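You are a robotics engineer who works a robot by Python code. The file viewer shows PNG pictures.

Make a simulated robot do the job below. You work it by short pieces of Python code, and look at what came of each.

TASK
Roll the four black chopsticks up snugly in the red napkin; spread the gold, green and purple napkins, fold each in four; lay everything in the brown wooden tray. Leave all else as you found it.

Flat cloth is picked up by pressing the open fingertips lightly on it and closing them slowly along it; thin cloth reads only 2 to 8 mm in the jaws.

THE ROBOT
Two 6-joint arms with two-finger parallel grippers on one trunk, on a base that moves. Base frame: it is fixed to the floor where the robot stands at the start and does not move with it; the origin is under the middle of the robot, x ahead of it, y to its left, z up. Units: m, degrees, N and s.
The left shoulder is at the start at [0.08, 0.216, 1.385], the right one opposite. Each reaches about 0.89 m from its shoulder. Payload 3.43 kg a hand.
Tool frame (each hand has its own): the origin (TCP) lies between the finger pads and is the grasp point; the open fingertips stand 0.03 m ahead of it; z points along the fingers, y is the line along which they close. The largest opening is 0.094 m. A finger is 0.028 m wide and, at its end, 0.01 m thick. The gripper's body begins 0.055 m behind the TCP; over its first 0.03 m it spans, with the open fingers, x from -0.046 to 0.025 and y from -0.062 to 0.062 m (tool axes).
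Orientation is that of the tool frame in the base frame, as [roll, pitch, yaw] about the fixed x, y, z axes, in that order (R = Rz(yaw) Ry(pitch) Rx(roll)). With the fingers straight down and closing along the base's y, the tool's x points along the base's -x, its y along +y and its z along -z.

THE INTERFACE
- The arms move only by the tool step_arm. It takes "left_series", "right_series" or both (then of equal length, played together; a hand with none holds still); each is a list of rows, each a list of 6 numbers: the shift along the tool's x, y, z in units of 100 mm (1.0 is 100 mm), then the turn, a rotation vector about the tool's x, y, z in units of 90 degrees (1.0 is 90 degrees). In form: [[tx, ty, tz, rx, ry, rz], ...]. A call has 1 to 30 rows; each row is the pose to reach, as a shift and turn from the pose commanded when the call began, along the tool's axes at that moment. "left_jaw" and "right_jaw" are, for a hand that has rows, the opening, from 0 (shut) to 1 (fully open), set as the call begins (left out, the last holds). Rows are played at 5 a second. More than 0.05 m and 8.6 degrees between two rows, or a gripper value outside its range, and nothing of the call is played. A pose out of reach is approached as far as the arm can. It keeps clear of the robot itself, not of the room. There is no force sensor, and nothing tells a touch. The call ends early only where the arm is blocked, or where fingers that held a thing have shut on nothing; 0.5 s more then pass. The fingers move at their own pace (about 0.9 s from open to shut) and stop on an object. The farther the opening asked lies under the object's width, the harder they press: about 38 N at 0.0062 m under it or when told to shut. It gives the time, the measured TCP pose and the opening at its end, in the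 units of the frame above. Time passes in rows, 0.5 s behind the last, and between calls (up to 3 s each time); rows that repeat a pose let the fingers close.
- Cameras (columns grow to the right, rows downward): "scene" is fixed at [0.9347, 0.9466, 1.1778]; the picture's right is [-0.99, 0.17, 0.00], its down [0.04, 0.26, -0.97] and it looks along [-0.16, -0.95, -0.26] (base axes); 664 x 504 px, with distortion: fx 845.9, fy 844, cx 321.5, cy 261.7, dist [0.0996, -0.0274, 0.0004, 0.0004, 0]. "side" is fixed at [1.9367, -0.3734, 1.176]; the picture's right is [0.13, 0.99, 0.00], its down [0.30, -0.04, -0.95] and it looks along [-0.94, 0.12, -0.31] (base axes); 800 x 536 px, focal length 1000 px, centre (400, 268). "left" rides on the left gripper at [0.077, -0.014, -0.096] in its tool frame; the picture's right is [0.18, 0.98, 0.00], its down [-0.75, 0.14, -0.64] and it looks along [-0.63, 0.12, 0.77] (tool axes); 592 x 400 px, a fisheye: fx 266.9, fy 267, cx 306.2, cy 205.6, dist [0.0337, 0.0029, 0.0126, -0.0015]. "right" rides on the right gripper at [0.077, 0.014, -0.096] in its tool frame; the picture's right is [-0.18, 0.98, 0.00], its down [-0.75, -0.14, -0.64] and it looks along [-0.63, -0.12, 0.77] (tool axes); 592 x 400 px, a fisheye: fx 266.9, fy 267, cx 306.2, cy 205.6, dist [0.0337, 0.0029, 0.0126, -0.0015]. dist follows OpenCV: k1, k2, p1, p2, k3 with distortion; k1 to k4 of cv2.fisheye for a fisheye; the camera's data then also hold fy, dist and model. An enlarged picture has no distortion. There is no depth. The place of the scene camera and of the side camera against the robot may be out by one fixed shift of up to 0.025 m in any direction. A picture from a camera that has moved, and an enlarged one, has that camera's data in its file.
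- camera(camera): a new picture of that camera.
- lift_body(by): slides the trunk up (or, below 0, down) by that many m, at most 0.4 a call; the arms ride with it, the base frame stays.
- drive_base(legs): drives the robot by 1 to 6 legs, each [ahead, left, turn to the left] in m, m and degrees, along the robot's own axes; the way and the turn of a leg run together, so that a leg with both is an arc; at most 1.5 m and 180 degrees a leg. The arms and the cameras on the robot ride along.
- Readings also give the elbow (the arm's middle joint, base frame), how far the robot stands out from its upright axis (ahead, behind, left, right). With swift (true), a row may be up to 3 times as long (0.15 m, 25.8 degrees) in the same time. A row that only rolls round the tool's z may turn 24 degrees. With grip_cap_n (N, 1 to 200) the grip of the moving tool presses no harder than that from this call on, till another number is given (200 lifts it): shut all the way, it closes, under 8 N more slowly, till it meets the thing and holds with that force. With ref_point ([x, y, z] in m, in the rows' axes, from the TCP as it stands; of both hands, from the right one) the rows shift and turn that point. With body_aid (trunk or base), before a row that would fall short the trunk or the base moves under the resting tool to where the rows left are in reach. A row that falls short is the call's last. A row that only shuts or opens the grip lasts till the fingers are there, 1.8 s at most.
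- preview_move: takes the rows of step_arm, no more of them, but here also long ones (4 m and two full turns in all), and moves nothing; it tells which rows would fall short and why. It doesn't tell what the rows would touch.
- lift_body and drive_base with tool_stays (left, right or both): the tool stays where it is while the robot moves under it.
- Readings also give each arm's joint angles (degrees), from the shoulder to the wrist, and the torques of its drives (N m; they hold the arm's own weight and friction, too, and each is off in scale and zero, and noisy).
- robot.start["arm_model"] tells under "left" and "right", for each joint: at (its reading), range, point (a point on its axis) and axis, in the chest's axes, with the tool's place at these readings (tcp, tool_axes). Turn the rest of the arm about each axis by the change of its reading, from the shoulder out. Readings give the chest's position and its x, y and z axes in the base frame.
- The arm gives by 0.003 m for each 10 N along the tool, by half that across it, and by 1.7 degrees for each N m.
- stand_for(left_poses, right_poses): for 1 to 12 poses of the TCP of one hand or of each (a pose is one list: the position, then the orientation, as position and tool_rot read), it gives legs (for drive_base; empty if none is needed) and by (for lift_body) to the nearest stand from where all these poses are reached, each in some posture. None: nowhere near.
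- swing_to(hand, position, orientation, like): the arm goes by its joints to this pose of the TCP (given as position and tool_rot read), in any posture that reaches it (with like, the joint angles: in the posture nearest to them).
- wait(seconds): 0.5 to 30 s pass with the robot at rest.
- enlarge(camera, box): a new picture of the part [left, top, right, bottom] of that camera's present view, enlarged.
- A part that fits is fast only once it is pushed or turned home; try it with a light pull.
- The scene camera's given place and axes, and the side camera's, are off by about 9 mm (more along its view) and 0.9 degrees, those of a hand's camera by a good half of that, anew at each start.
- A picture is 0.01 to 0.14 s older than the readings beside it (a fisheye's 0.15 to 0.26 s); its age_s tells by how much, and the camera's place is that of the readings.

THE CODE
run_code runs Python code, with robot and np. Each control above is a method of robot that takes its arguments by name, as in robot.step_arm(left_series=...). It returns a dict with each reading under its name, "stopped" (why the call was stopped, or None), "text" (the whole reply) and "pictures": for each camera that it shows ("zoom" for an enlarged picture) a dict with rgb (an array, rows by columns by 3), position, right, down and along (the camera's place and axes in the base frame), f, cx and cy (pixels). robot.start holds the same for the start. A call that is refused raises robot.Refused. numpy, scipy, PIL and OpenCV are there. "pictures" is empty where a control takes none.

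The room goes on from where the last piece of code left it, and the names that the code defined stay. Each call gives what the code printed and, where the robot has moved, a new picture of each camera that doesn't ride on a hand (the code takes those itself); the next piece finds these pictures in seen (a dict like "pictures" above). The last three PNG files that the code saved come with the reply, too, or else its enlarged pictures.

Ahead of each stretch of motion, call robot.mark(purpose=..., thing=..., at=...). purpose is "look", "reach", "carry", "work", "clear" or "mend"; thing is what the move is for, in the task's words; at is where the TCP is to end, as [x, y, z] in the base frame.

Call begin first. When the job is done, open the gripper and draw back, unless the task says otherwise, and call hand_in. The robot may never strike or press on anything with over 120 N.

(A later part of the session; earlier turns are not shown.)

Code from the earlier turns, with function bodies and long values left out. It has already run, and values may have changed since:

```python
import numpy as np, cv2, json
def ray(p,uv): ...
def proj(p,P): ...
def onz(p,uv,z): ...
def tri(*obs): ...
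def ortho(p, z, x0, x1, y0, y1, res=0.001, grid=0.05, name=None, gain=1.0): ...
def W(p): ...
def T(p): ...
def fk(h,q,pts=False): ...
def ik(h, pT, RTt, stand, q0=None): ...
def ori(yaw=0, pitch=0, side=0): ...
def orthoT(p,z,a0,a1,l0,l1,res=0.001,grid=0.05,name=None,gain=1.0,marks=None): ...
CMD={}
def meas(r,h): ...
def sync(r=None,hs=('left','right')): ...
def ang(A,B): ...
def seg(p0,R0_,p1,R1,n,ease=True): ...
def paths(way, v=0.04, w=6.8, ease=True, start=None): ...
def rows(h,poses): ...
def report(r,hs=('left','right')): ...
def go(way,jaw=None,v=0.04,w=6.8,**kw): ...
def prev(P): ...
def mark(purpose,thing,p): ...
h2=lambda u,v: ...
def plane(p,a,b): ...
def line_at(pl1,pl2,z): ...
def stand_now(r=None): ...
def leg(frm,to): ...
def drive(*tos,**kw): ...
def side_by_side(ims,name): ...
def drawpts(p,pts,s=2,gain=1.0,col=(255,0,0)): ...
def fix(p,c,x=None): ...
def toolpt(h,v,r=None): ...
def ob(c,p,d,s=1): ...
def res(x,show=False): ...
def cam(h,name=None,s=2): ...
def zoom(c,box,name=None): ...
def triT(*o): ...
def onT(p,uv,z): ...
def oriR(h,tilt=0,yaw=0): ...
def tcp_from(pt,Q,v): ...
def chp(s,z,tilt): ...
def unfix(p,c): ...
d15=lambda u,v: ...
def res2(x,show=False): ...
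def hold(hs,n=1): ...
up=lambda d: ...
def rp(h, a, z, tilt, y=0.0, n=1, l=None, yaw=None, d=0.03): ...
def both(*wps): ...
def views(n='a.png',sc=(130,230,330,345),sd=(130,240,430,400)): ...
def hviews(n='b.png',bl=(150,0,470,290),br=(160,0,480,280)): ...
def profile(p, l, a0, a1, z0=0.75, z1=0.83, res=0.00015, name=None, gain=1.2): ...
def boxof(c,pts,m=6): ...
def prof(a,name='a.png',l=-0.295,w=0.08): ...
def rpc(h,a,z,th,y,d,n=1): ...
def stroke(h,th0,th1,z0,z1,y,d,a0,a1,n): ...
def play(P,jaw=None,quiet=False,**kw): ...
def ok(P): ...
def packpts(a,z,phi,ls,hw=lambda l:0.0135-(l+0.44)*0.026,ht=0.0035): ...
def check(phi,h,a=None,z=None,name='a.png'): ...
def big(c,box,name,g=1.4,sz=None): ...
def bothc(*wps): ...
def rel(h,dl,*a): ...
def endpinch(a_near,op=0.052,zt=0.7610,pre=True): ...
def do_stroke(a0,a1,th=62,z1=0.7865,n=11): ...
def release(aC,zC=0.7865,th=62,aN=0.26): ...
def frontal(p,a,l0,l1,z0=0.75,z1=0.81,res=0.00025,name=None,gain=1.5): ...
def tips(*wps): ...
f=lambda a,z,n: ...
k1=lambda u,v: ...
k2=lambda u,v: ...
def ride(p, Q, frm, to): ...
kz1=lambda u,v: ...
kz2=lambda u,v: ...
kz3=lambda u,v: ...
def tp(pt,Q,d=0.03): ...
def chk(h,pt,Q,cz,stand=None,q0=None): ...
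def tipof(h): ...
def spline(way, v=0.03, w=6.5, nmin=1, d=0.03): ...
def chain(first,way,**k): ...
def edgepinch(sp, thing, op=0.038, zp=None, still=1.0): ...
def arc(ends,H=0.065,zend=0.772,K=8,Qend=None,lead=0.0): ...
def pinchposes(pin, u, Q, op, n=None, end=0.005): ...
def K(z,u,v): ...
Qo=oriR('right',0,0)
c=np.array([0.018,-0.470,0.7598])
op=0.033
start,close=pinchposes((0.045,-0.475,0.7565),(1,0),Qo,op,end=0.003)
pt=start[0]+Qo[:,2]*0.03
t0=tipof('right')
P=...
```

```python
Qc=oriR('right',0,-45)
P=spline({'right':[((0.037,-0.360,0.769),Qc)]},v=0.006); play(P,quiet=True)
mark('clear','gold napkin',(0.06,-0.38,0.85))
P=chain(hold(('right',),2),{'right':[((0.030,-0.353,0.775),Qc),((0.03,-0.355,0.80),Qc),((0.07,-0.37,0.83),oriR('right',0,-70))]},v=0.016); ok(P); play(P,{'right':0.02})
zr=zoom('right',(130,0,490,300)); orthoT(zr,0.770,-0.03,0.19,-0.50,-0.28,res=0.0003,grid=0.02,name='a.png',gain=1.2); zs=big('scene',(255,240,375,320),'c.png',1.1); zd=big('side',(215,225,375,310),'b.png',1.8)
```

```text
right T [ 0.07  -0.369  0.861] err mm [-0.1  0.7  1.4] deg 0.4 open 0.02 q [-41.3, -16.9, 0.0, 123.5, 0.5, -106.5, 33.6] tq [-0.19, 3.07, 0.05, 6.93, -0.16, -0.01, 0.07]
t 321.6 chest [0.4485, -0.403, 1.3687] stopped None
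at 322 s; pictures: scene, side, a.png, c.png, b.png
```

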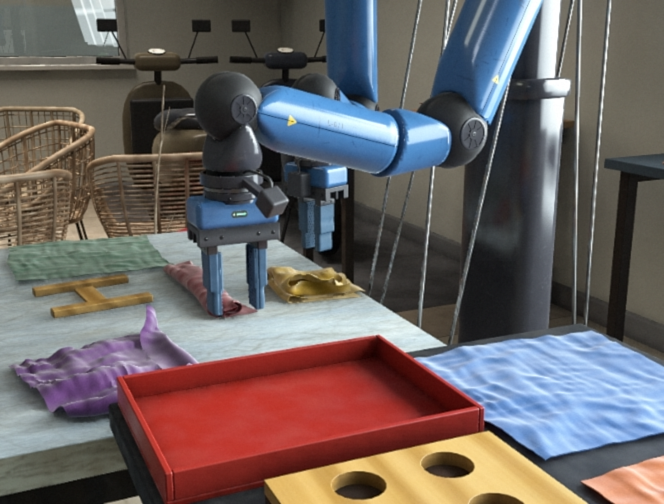

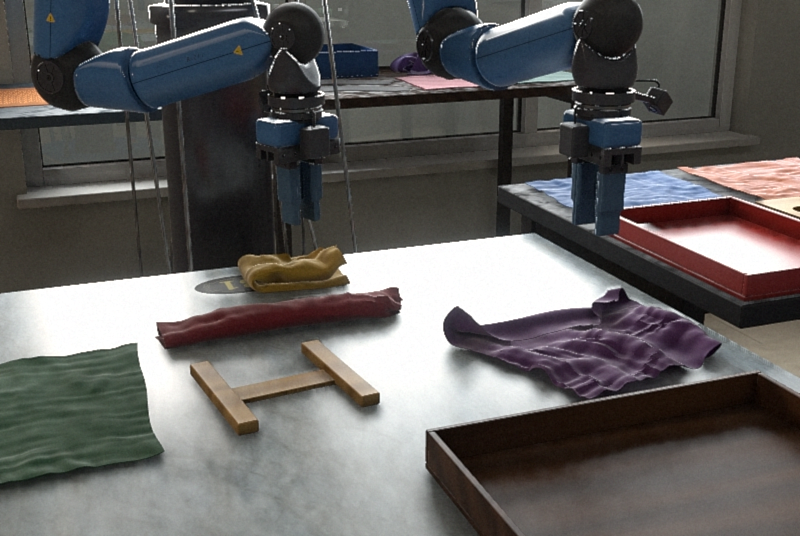

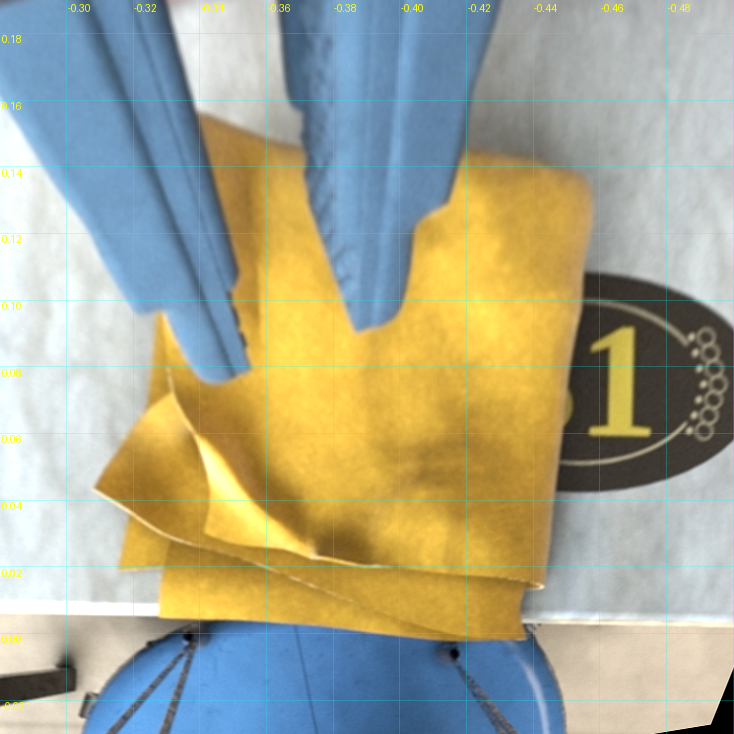

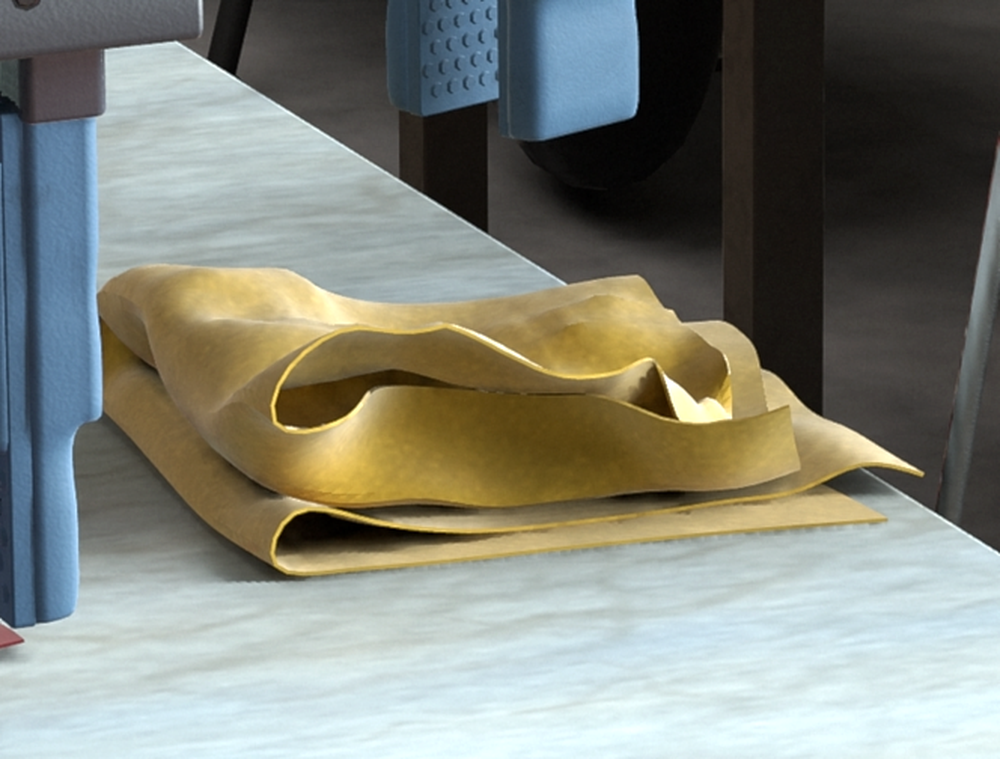

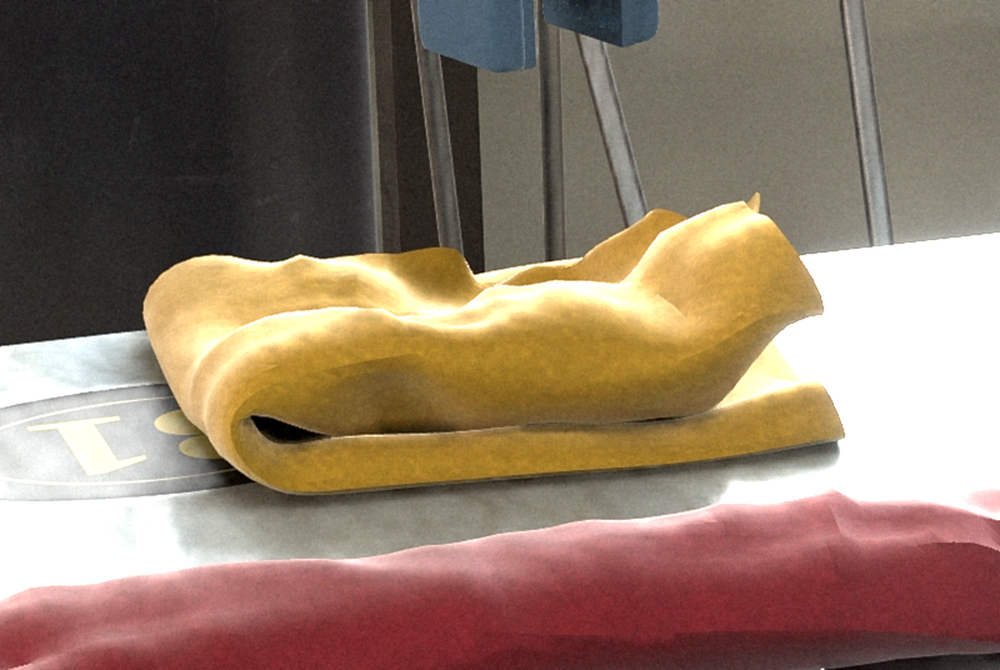

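```python
Qs=ori(-4)
def smooth(h,c,Q,z=0.7645,op0=0.016,op1=0.094,zup=0.805,thing='gold napkin'):
    c=np.array([*c,z]); mark('work',thing,tp(c,Q))
    t0=tipof(h); wp=[(np.r_[c[:2],max(zup,z+0.02)],Q),(c,Q)]
    if t0[2]<zup-0.01: wp=[(np.r_[t0[:2],zup-0.005],CMD[h][1])]+wp
    P=spline({h:wp},v=0.02); ok(P); play(P,{h:op0},quiet=True)
    return play(hold((h,),4),{h:op1})
smooth('right',(0.118,-0.390),Qs)
zs=big('scene',(255,240,375,320),'c.png',1.1); zd=big('side',(215,225,375,310),'b.png',1.8); big('right',(130,0,490,300),'a.png',1.1)
```

```text
right T [ 0.117 -0.389  0.796] err mm [-1.   0.7  1.5] deg 0.5 open 0.094 q [-30.4, -14.8, 0.0, 110.1, 0.4, -95.5, 46.8] tq [0.31, 3.32, 0.09, 6.98, -0.09, 0.04, 0.06]
t 325.8 chest [0.4484, -0.4029, 1.3687] stopped None
at 326 s; pictures: scene, side, c.png, b.png, a.png
```

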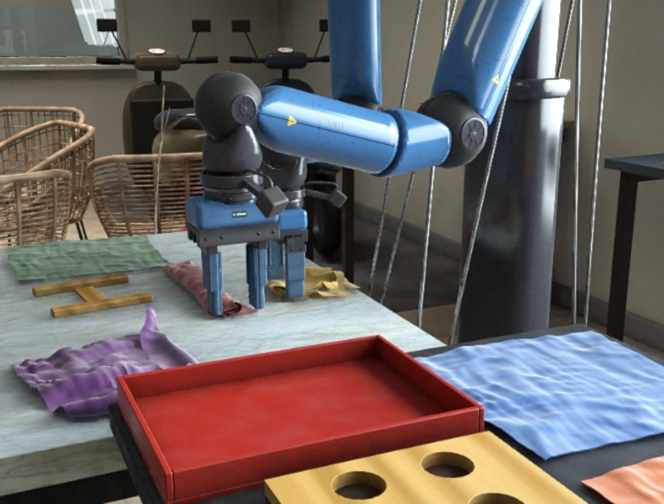

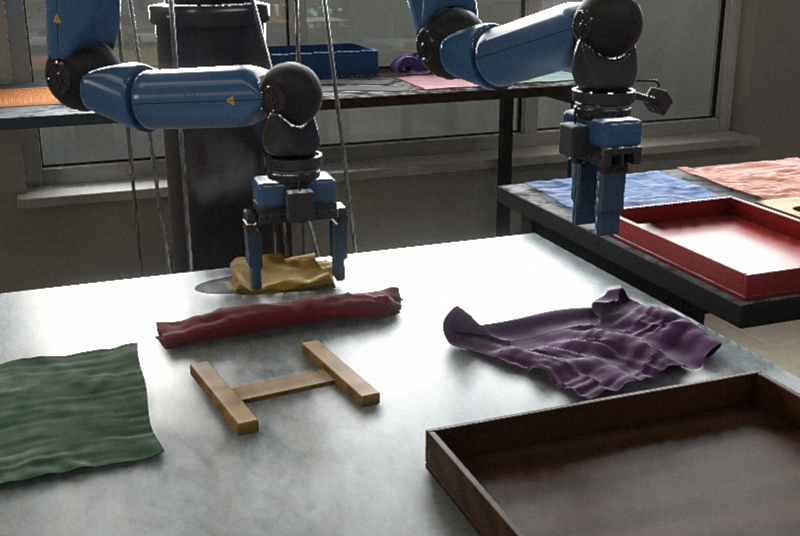

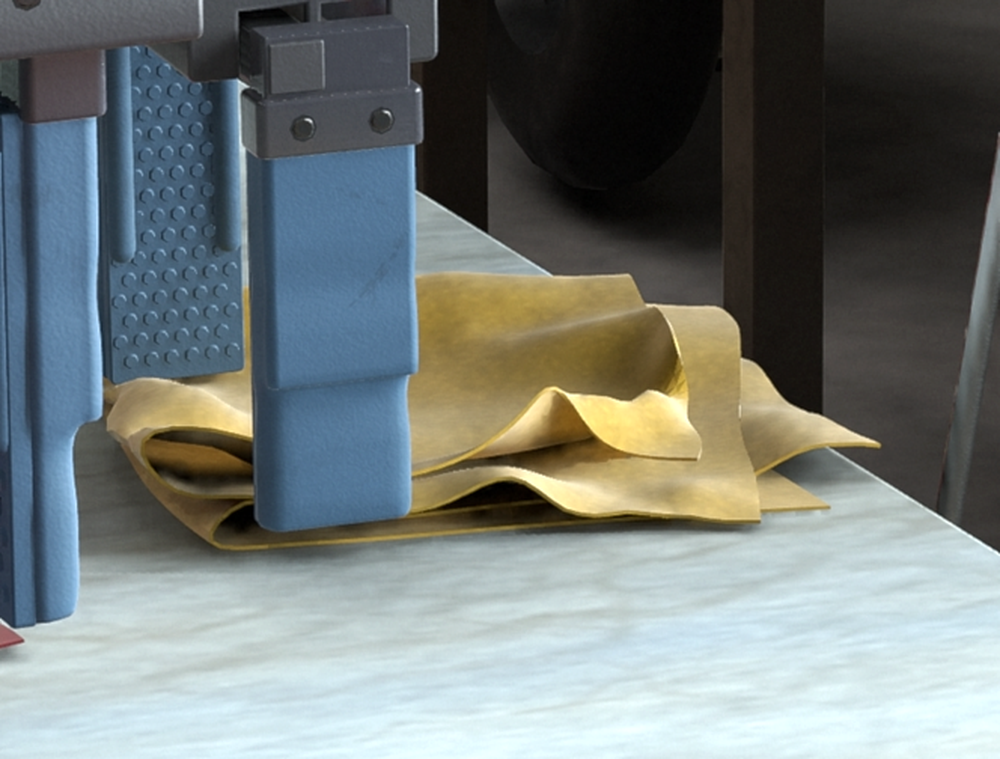

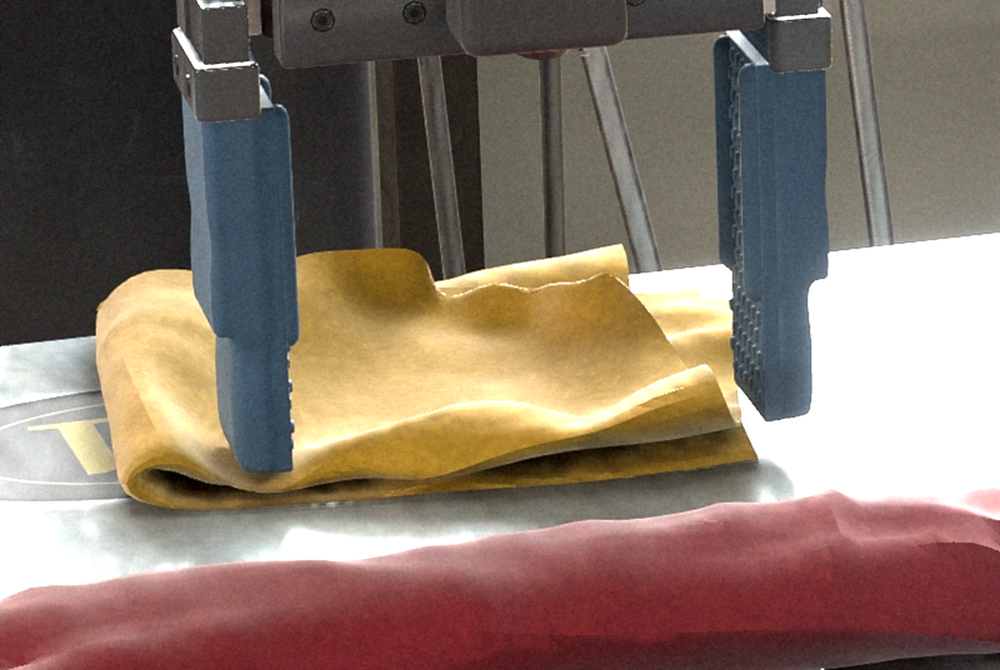

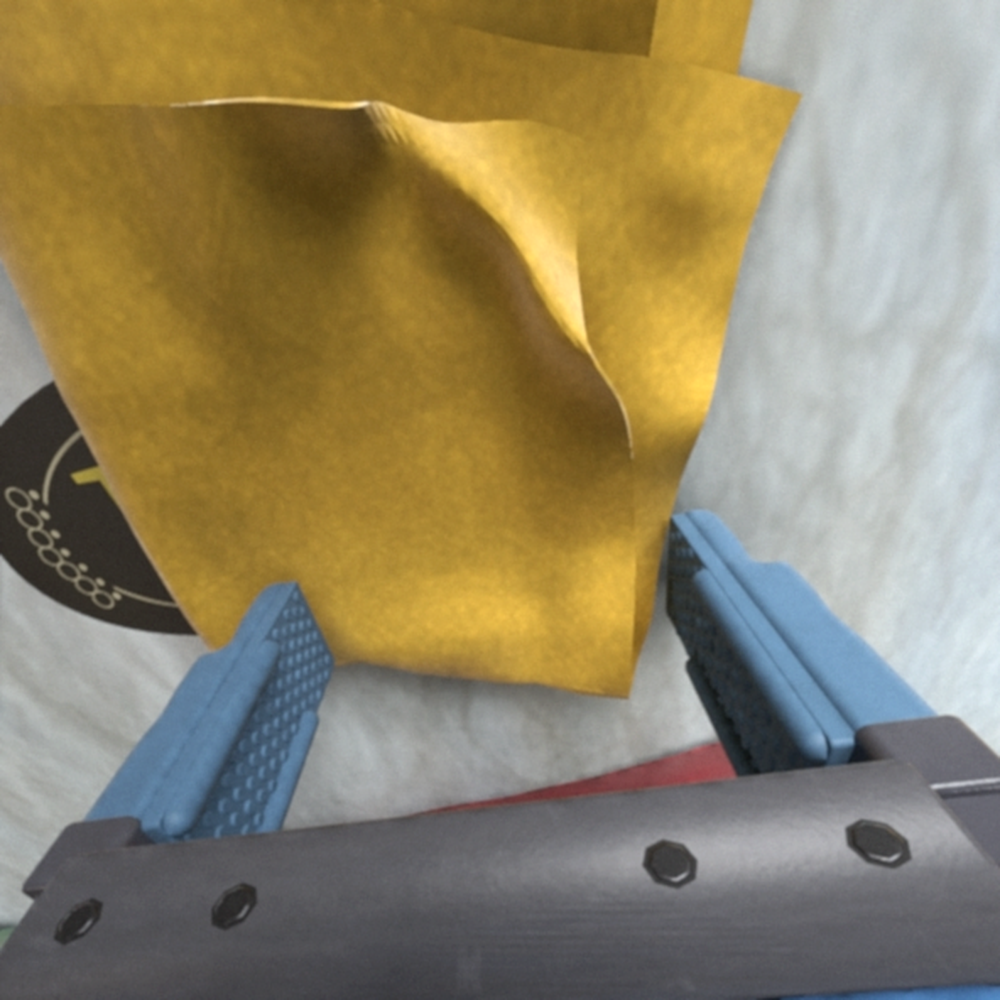

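```python
t0=tipof('right'); c=np.array([0.088,-0.408,0.7615])
mark('work','gold napkin',tp(c+[-0.033,0,0],Qs))
P=spline({'right':[(t0+[0,0,0.028],Qs)]},v=0.02); play(P,quiet=True)
P=spline({'right':[(c+[0.004,0,0.036],Qs),(c+[0,0,0.012],Qs),(c,Qs)]},v=0.014); play(P,{'right':0.05})
P=spline({'right':[(c+[-0.033,0,0],Qs)]},v=0.01); play(P)
mark('clear','gold napkin',(0.10,-0.39,0.87))
P=spline({'right':[(c+[-0.033,0,0.03],Qs),((0.085,-0.395,0.84),ori(20))]}); play(P,quiet=True)
zr=zoom('right',(130,0,490,300)); orthoT(zr,0.765,-0.06,0.16,-0.52,-0.30,res=0.0003,grid=0.02,name='a.png',gain=1.2); zs=big('scene',(265,240,385,320),'c.png',1.1)
```

```text
right T [ 0.087 -0.407  0.793] err mm [-0.9  1.   1.3] deg 0.5 open 0.066 q [-32.3, -20.1, 0.0, 113.6, 0.3, -93.8, 48.7] tq [0.14, 1.86, -0.16, 6.64, -0.09, 0.01, 0.04]
t 328.4 chest [0.4483, -0.403, 1.3688] stopped None
right T [ 0.054 -0.407  0.793] err mm [-1.   1.3  1.7] deg 0.2 open 0.0504 q [-38.9, -23.8, 0.0, 116.2, 0.2, -92.4, 55.2] tq [0.72, 0.33, -0.02, 6.98, 0.06, 0.08, 0.04]
t 329.7 chest [0.4483, -0.4032, 1.3687] stopped None
at 331 s; pictures: scene, side, a.png, c.png
```

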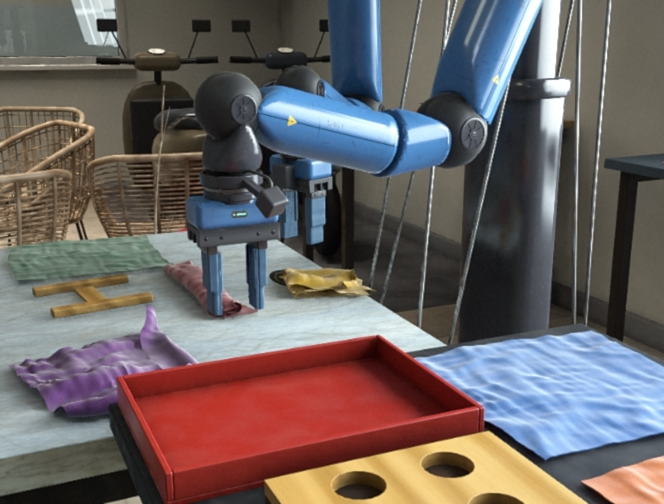

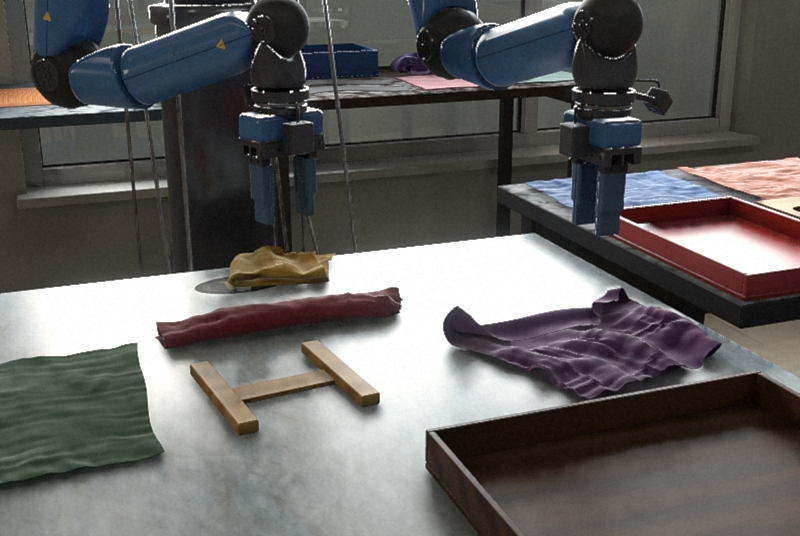

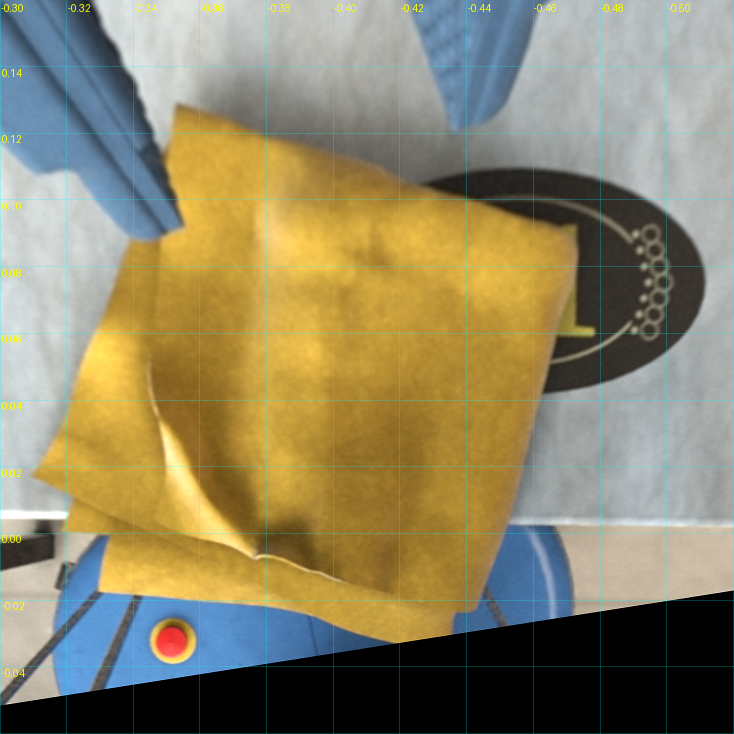

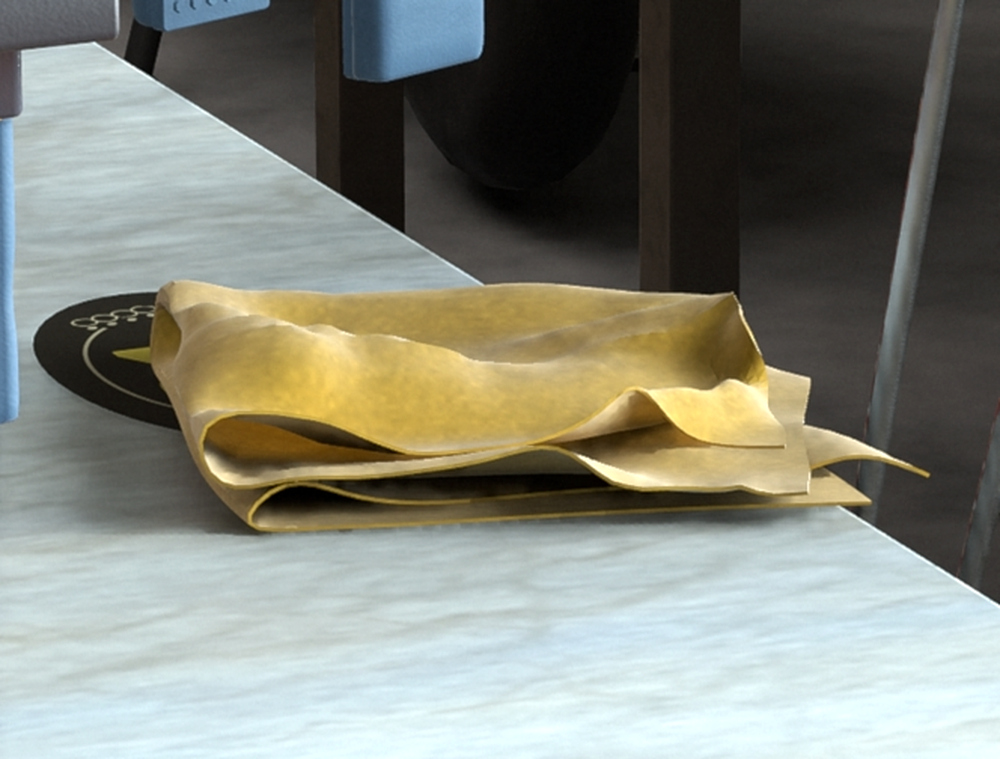

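```python
mark('reach','purple napkin',(0.345,-0.27,0.88))
P=spline({'right':[((0.22,-0.33,0.855),ori(55)),((0.335,-0.255,0.85),oriR('right',0))]}); ok(P); play(P,{'right':0.04})
zl,zr=hviews('a.png',(200,20,440,260),(170,20,410,260)); zd=big('side',(430,275,660,385),'b.png',2.4); zs=big('scene',(100,290,220,385),'c.png',1.3)
```

```text
right T [ 0.335 -0.255  0.881] err mm [-0.2  0.2  1. ] deg 0.5 open 0.0392 q [-25.2, 27.0, 0.0, 73.8, 0.1, -101.2, -52.5] tq [-0.07, 17.05, 0.09, 7.52, -0.12, 0.08, 0.14]
t 334.8 chest [0.4486, -0.403, 1.3687] stopped None
at 335 s; pictures: scene, side, a.png, b.png, c.png
```

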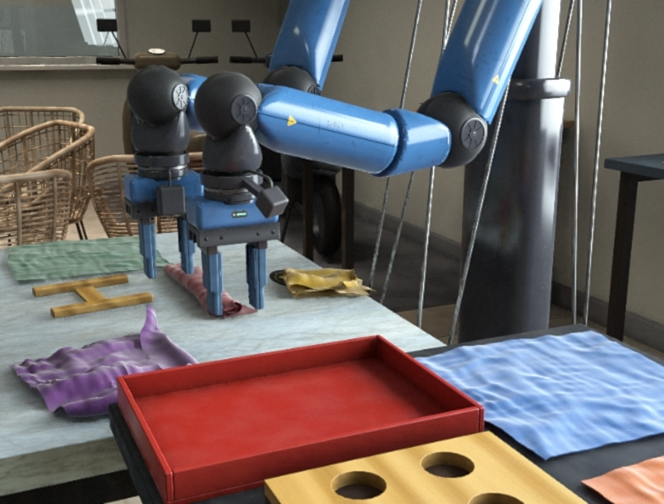

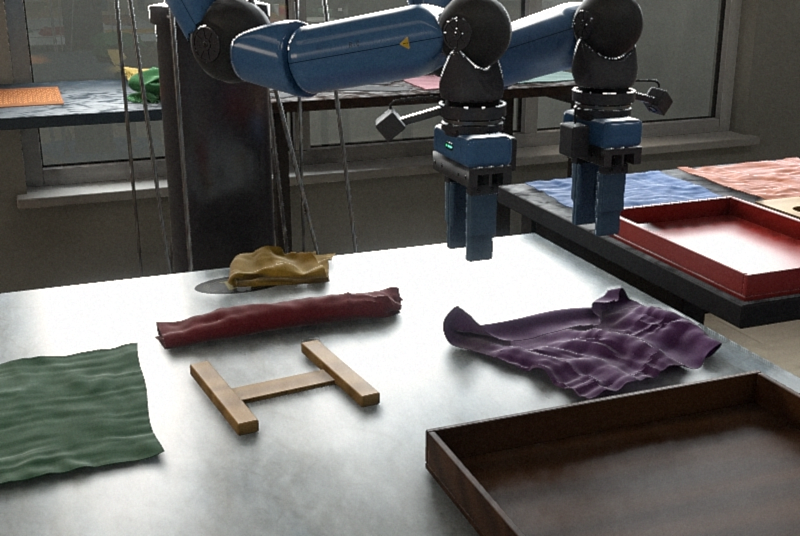

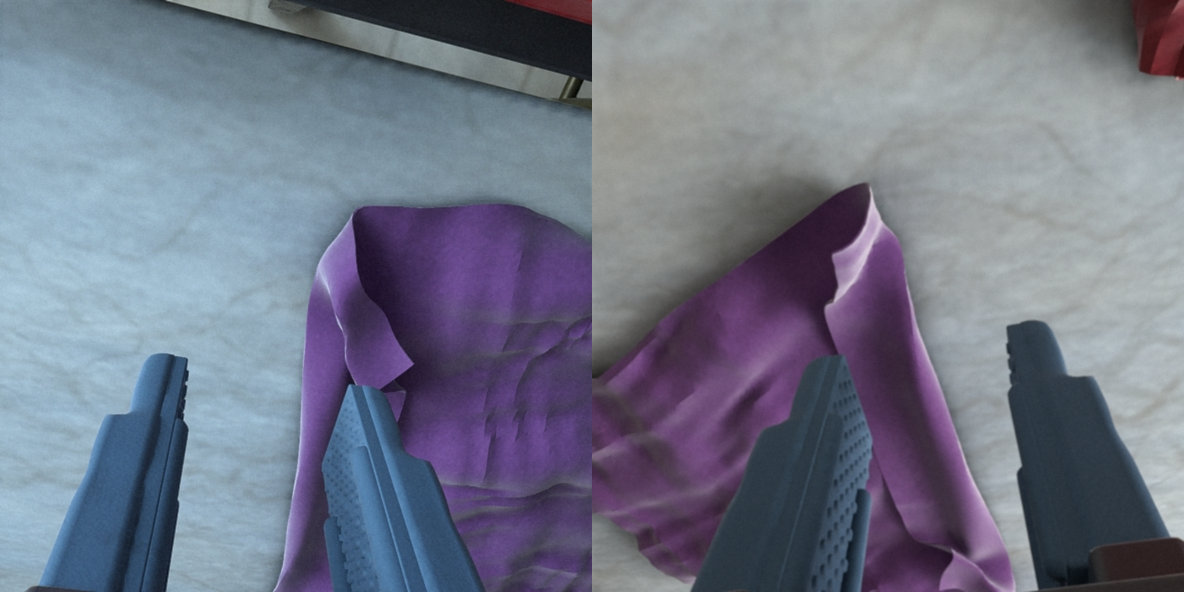

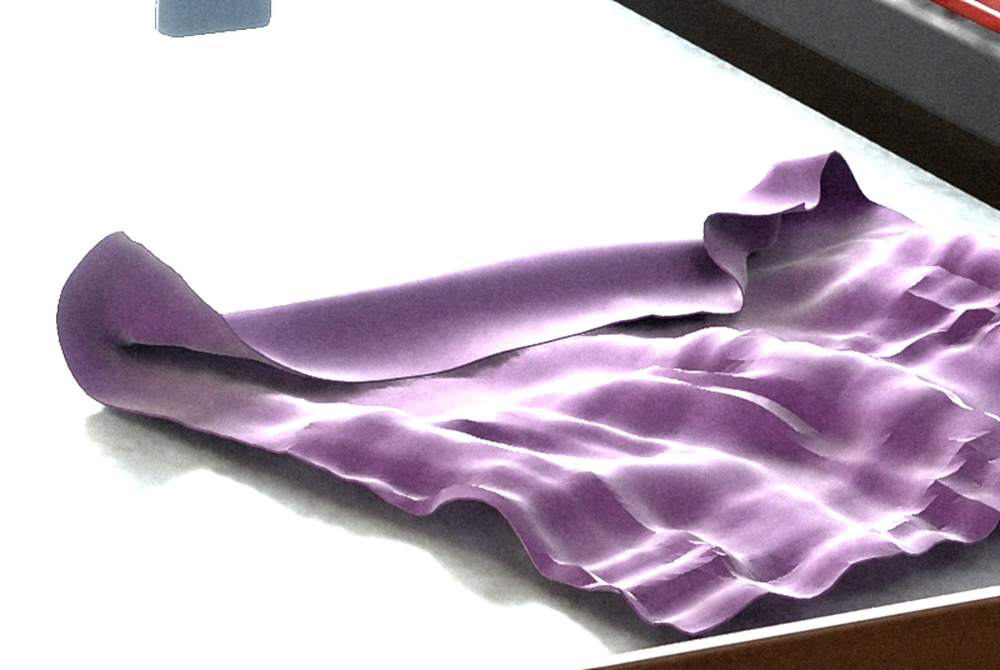

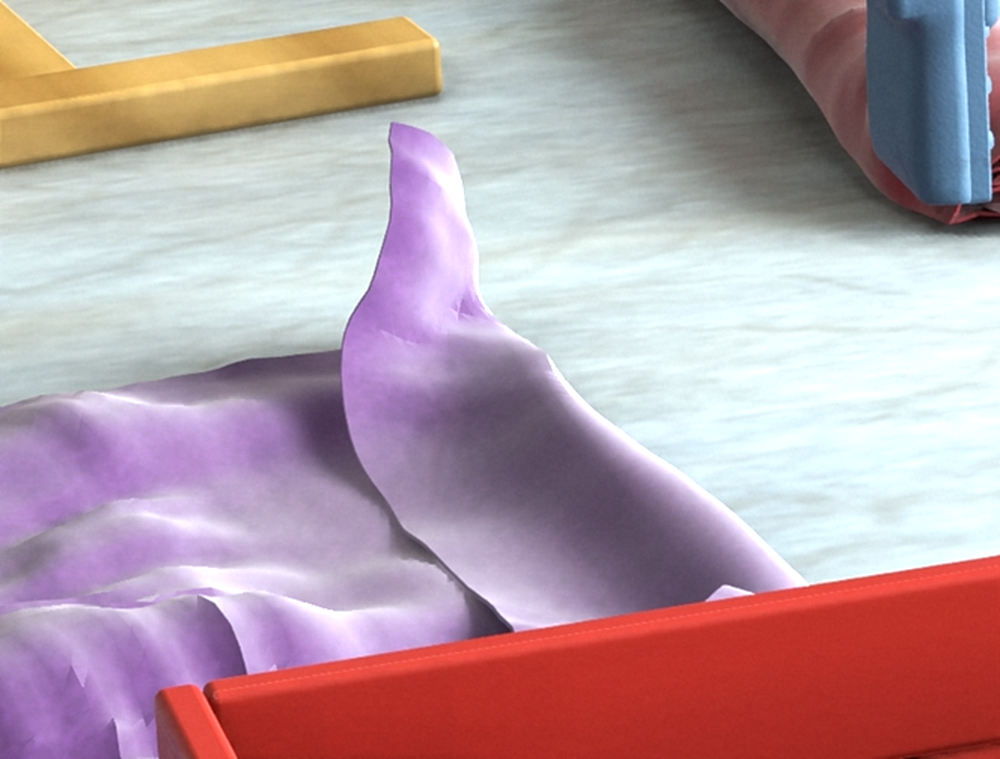

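```python
print('A',triT((zr,(833-592,255)),K(zd,122,232),K(zs,392,123)))
print('A right edge',triT((zr,(868-592,184)),K(zd,60,305)))
print('A hem edge',triT((zr,(825-592,308)),K(zd,222,318)))
print('B tip',triT((zl,(413,365)),K(zd,808,208)))
print('B kink',triT((zl,(355,384)),K(zd,706,222)))
print('B left top',triT((zl,(354,212)),K(zd,833,152)))
print('B ridge',triT((zl,(322,280)),K(zd,777,165)))
print('hem end',triT((zl,(405,392)),K(zd,743,310)))
I1=orthoT(zl,0.775,0.28,0.44,-0.16,0.0,res=0.00025,grid=0.01,gain=1.4); I2=orthoT(zr,0.78,0.28,0.44,-0.32,-0.16,res=0.00025,grid=0.01,gain=1.4)
side_by_side([np.array(I1),np.array(I2)],'b.png')
```

```text
A (array([ 0.362, -0.279,  0.802]), [0.001, 0.001, 0.0002])
A right edge (array([ 0.35 , -0.291,  0.78 ]), [0.0022, 0.0022])
A hem edge (array([ 0.376, -0.256,  0.782]), [0.0001, 0.0001])
B tip (array([ 0.365, -0.083,  0.784]), [0.0016, 0.0016])
B kink (array([ 0.347, -0.101,  0.776]), [0.0003, 0.0003])
B left top (array([ 0.323, -0.04 ,  0.78 ]), [0.0048, 0.0048])
B ridge (array([ 0.32 , -0.061,  0.778]), [0.0008, 0.0008])
hem end (array([ 0.376, -0.107,  0.763]), [0.0011, 0.0011])
at 335 s; pictures: b.png
```

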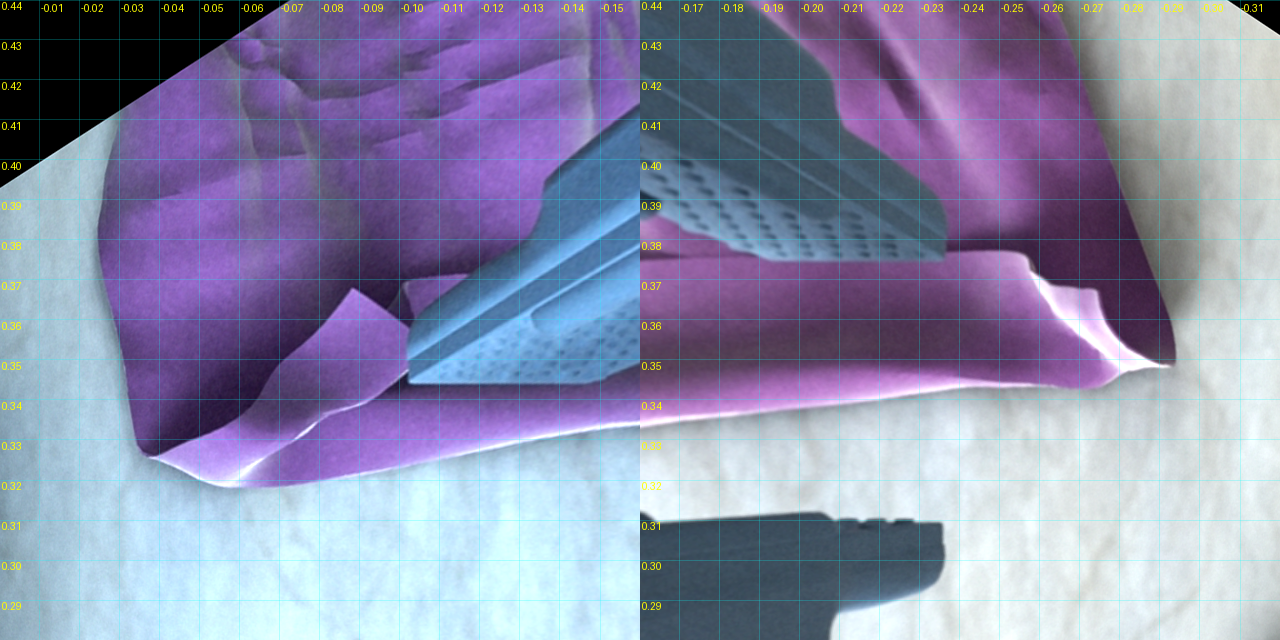

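```python
st=stand_now()
for cz in (1.40,1.44,1.47,1.50):
    print('cz',cz)
    for a,z,t in ((0.10,1.02,10),(0.10,1.02,20),(0.14,1.02,10),(0.14,1.02,20),(0.18,1.02,20),(0.36,0.77,0),(0.36,0.77,10),(0.39,0.77,15)):
        L=chk('left',(a,-0.04,z),ori(-45,t),cz); R_=chk('right',(a,-0.27,z),ori(45,t),cz)
        print('  ',a,z,t,L[0],L[1],R_[0],R_[1])
```

```text
cz 1.4
   0.1 1.02 10 [  13.  -13.  145.    5. -115.  -67.] 34.8 [ -54.   -2.  133.  -12. -115.   14.] 48.0
   0.1 1.02 20 [  18.  -13.  147.   11. -115.  -69.] 7.5 [ -61.   -2.  133.  -23. -115.   14.] 32.3
   0.14 1.02 10 [  10.   -6.  139.    4. -115.  -64.] 35.5 [ -48.    2.  130.  -11. -115.    8.] 44.5
   0.14 1.02 20 [  13.   -7.  142.    9. -115.  -65.] 6.9 [ -54.    1.  130.  -22. -115.    8.] 26.1
   0.18 1.02 20 [  10.   -1.  136.    8. -115.  -62.] 5.4 [ -48.    5.  127.  -20. -115.    3.] 20.0
   0.36 0.77 0 [ -1.  35.  40.  -0. -75. -57.] 0.0 [-22.  32.  45.   0. -77. -10.] 0.0
   0.36 0.77 10 [  0.  25.  56.   2. -71. -58.] 0.0 [-25.  25.  57.  -6. -73.  -6.] 0.0
   0.39 0.77 15 [  0.  28.  51.   3. -64. -58.] 0.0 [-24.  27.  53. -10. -67.  -6.] 0.0
cz 1.44
   0.1 1.02 10 [  13.  -12.  140.    5. -115.  -68.] 13.8 [ -54.   -2.  128.  -11. -115.   15.] 27.0
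   0.1 1.02 20 [  18.  -16.  143.   10. -109.  -70.] 0.0 [ -61.   -2.  128.  -22. -115.   16.] 12.1
   0.14 1.02 10 [  10.   -6.  134.    4. -115.  -65.] 14.3 [ -48.    2.  124.  -10. -115.    9.] 23.4
   0.14 1.02 20 [  13.  -10.  138.    9. -109.  -66.] 0.0 [ -54.    1.  125.  -20. -115.   10.] 5.8
   0.18 1.02 20 [  10.   -4.  132.    8. -109.  -63.] 0.0 [ -48.    5.  122.  -19. -115.    5.] 0.0
   0.36 0.77 0 [ -1.  45.  12.  -0. -57. -57.] 4.3 [-22.  41.  20.   0. -61. -10.] 0.0
   0.36 0.77 10 [  0.  29.  42.   2. -61. -58.] 0.0 [-25.  28.  43.  -7. -64.  -5.] 0.0
   0.39 0.77 15 [  0.  33.  34.   4. -52. -59.] 0.0 [-24.  31.  37. -11. -56.  -3.] 0.0
cz 1.47
   0.1 1.02 10 [  13.  -12.  135.    5. -114.  -68.] 0.0 [ -54.   -1.  123.  -10. -115.   16.] 11.0
   0.1 1.02 20 [  18.  -19.  139.   10. -102.  -72.] 0.0 [ -61.   -2.  124.  -21. -114.   18.] 0.0
   0.14 1.02 10 [  10.   -6.  130.    4. -114.  -65.] 0.0 [ -48.    2.  120.  -10. -115.   10.] 7.3
   0.14 1.02 20 [  13.  -13.  134.    9. -103.  -67.] 0.0 [ -54.   -0.  121.  -20. -112.   12.] 0.0
   0.18 1.02 20 [  10.   -7.  128.    8. -103.  -64.] 0.0 [ -48.    3.  118.  -18. -110.    7.] 0.0
   0.36 0.77 0 [ -1.  42.  12.  -0. -52. -57.] 19.8 [-22.  42.  12.   0. -52. -10.] 14.3
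   0.36 0.77 10 [  0.  36.  22.   3. -49. -59.] 0.0 [-25.  35.  25.  -8. -52.  -3.] 0.0
   0.39 0.77 15 [ -0.  41.  12.   5. -38. -61.] 6.8 [-24.  41.  12. -13. -41.   1.] 4.1
cz 1.5
   0.1 1.02 10 [  13.  -14.  131.    5. -108.  -69.] 0.0 [ -54.   -1.  119.  -10. -113.   17.] 0.0
   0.1 1.02 20 [ 18. -21. 134.  10. -96. -73.] 0.0 [ -61.   -4.  120.  -20. -109.   20.] 0.0
   0.14 1.02 10 [  10.   -8.  126.    4. -108.  -66.] 0.0 [ -48.    1.  116.   -9. -112.   11.] 0.0
   0.14 1.02 20 [ 13. -15. 130.   9. -97. -68.] 0.0 [ -54.   -2.  118.  -19. -106.   14.] 0.0
   0.18 1.02 20 [ 10.  -9. 124.   7. -97. -65.] 0.0 [ -48.    1.  115.  -18. -104.    9.] 0.0
   0.36 0.77 0 [ -1.  40.  12.  -0. -47. -57.] 36.6 [-22.  40.  12.   0. -47. -10.] 31.1
   0.36 0.77 10 [  0.  38.  12.   3. -39. -60.] 16.2 [-25.  38.  12.  -9. -41.  -2.] 14.5
   0.39 0.77 15 [ -0.  38.  12.   5. -33. -61.] 25.7 [-24.  38.  12. -14. -36.   1.] 22.6
at 335 s; pictures: none, as the robot has not moved
```

```python
QBl=oriR('left',-16,0); QAr=oriR('right',0,-35)
pB=np.array([0.357,-0.084,0.7745]); pA=np.array([0.358,-0.277,0.784])
mark('reach','purple napkin',tp(pB,QBl))
P=spline({'left':[(pB-QBl[:,2]*0.045,QBl),(pB-QBl[:,2]*0.015,QBl),(pB,QBl)],'right':[(pA+[0,0,0.04],QAr),(pA+[0,0,0.015],QAr),(pA,QAr)]},v=0.018); ok(P); play(P,{'left':0.038,'right':0.038})
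hviews('b.png',(200,60,420,280),(200,60,420,280)); big('side',(430,275,660,385),'c.png',2.4)
```

```text
Traceback (most recent call last):
  File "code123", line 4, in <module>
    P=spline({'left':[(pB-QBl[:,2]*0.045,QBl),(pB-QBl[:,2]*0.015,QBl),(pB,QBl)],'right':[(pA+[0,0,0.04],QAr),(pA+[0,0,0.015],QAr),(pA,QAr)]},v=0.018); ok(P); play(P,{'left':0.038,'right':0.038})
                                                                                                                                                       ~~^^^
  File "code37", line 20, in ok
    if 'every row is in reach' not in t: raise RuntimeError(t)
                                         ^^^^^^^^^^^^^^^^^^^^^
RuntimeError: left hand would fall short: row 7, 8, 9, 10 (row 7: the arm is stretched; short by 0.003 m and 0.0 degrees; the last pose is in reach with the trunk moved by -0.05 m; with body_aid the robot looks for a place from which the rows are in reach)
at 335 s; pictures: scene, side
```

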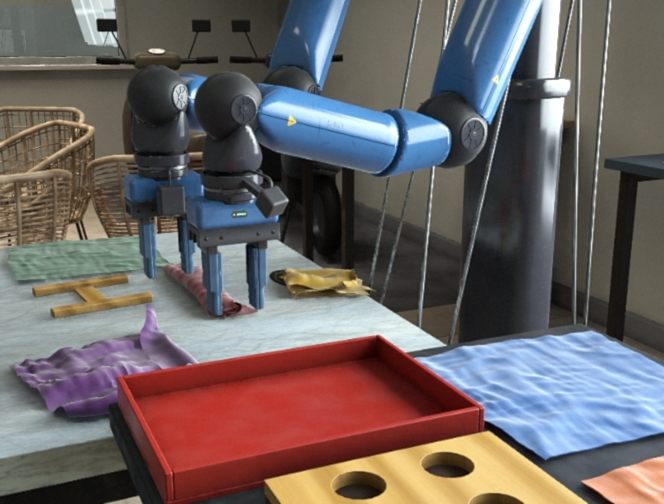

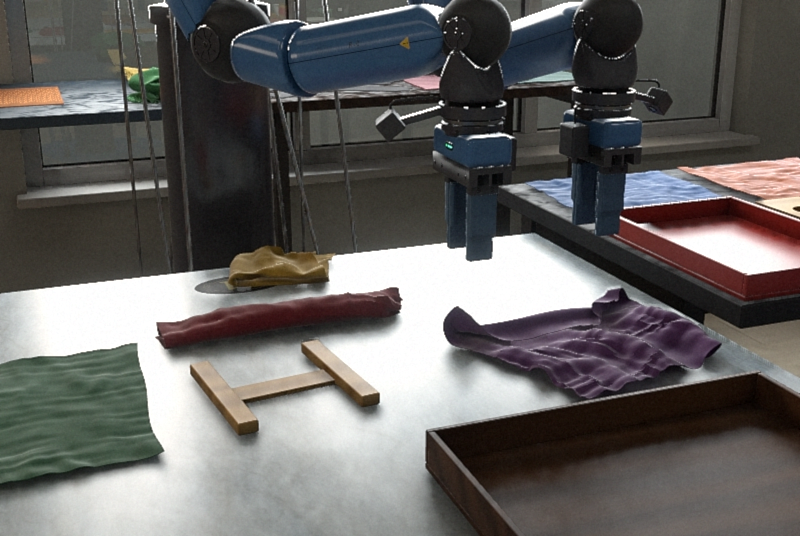

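```python
QBl=oriR('left',-8,0); pB=np.array([0.357,-0.084,0.7725])
P=spline({'left':[(pB-QBl[:,2]*0.045,QBl),(pB-QBl[:,2]*0.015,QBl),(pB,QBl)],'right':[(pA+[0,0,0.04],QAr),(pA+[0,0,0.015],QAr),(pA,QAr)]},v=0.018); ok(P); play(P,{'left':0.038,'right':0.038})
hviews('b.png',(200,60,420,280),(200,60,420,280)); big('side',(430,275,660,385),'c.png',2.4)
```

```text
left T [ 0.361 -0.084  0.803] err mm [-0.2  0.2  0.8] deg 0.3 open 0.0372 q [-5.7, 38.6, 0.0, 39.4, -0.6, -85.8, -96.1] tq [0.53, 20.31, 0.37, 6.53, -0.04, -0.27, 0.02]
right T [ 0.358 -0.278  0.814] err mm [-0.4 -0.5  0.3] deg 0.4 open 0.0392 q [-21.6, 28.5, 0.0, 59.5, 0.3, -88.2, -21.4] tq [0.21, 17.2, 0.01, 7.27, -0.1, -0.07, 0.02]
t 337.3 chest [0.4486, -0.4029, 1.3687] stopped None
at 337 s; pictures: scene, side, b.png, c.png
```

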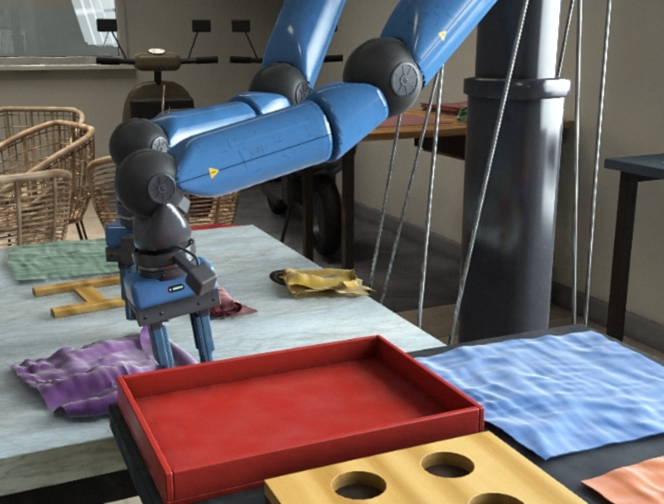

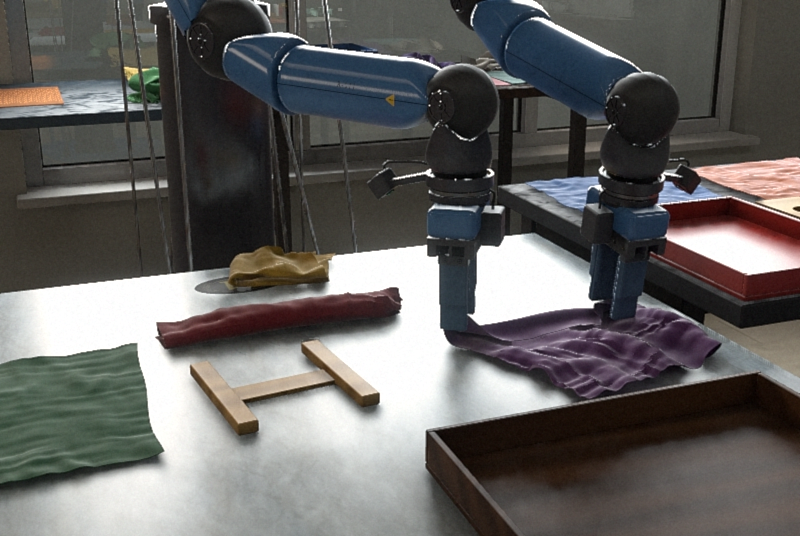

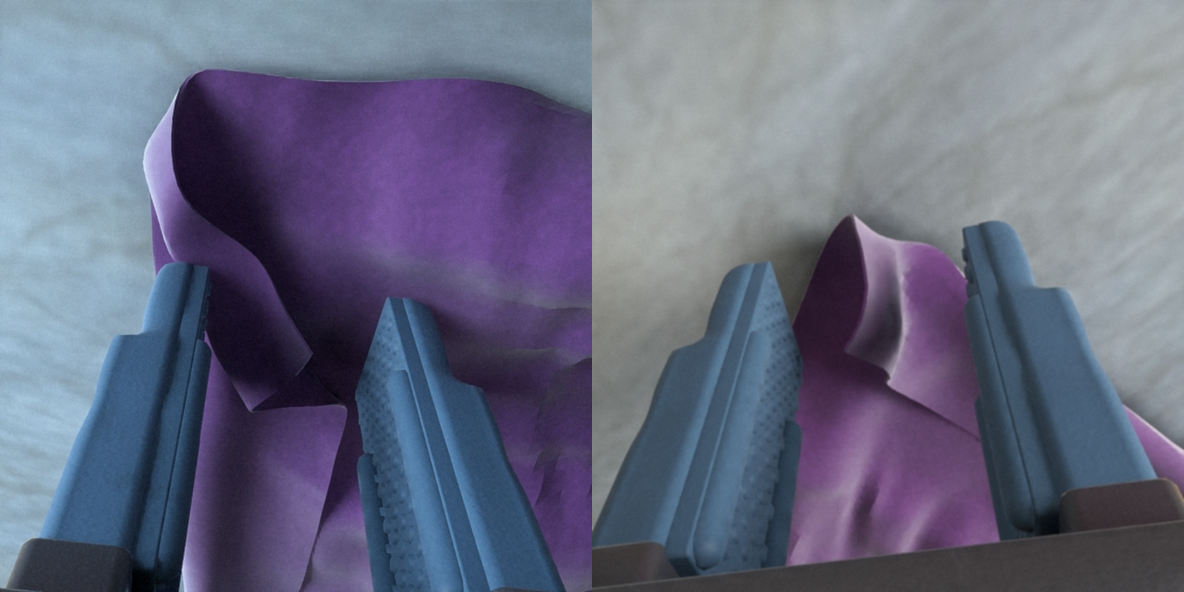

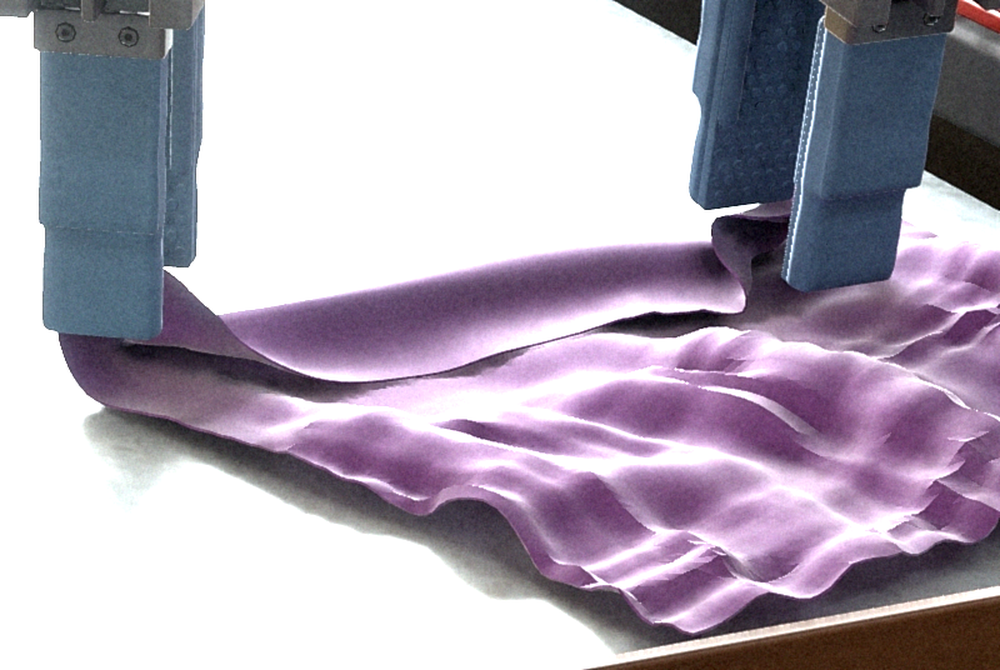

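```python
mark('work','purple napkin',tp(pB,QBl))
pB2=pB+[-0.012,0,-0.0035]
P=paths({'left':[(tp(pB+[0,0,-0.003],QBl),QBl,1),(tp(pB2,QBl),QBl,11),(tp(pB2,QBl),QBl,2)],'right':[CMD['right']+(1,),CMD['right']+(11,),CMD['right']+(2,)]})
play(P,{'left':0,'right':0},grip_cap_n=7.9)
hviews('b.png',(200,60,420,280),(200,60,420,280)); big('side',(430,275,660,385),'c.png',2.4)
```

```text
left T [ 0.348 -0.084  0.799] err mm [-0.7 -0.1  0.5] deg 0.4 open 0.0016 q [-5.6, 35.7, 0.0, 43.8, -0.9, -87.9, -96.2] tq [0.9, 20.61, 0.34, 6.0, -0.05, -0.11, -0.04]
right T [ 0.357 -0.277  0.814] err mm [-0.5 -0.1  0.3] deg 0.2 open 0.0016 q [-21.7, 28.5, 0.0, 59.5, 0.0, -88.1, -21.2] tq [0.25, 17.57, -0.11, 7.23, -0.12, 0.0, 0.1]
t 340.1 chest [0.4484, -0.4029, 1.3687] stopped None
at 340 s; pictures: scene, side, b.png, c.png
```

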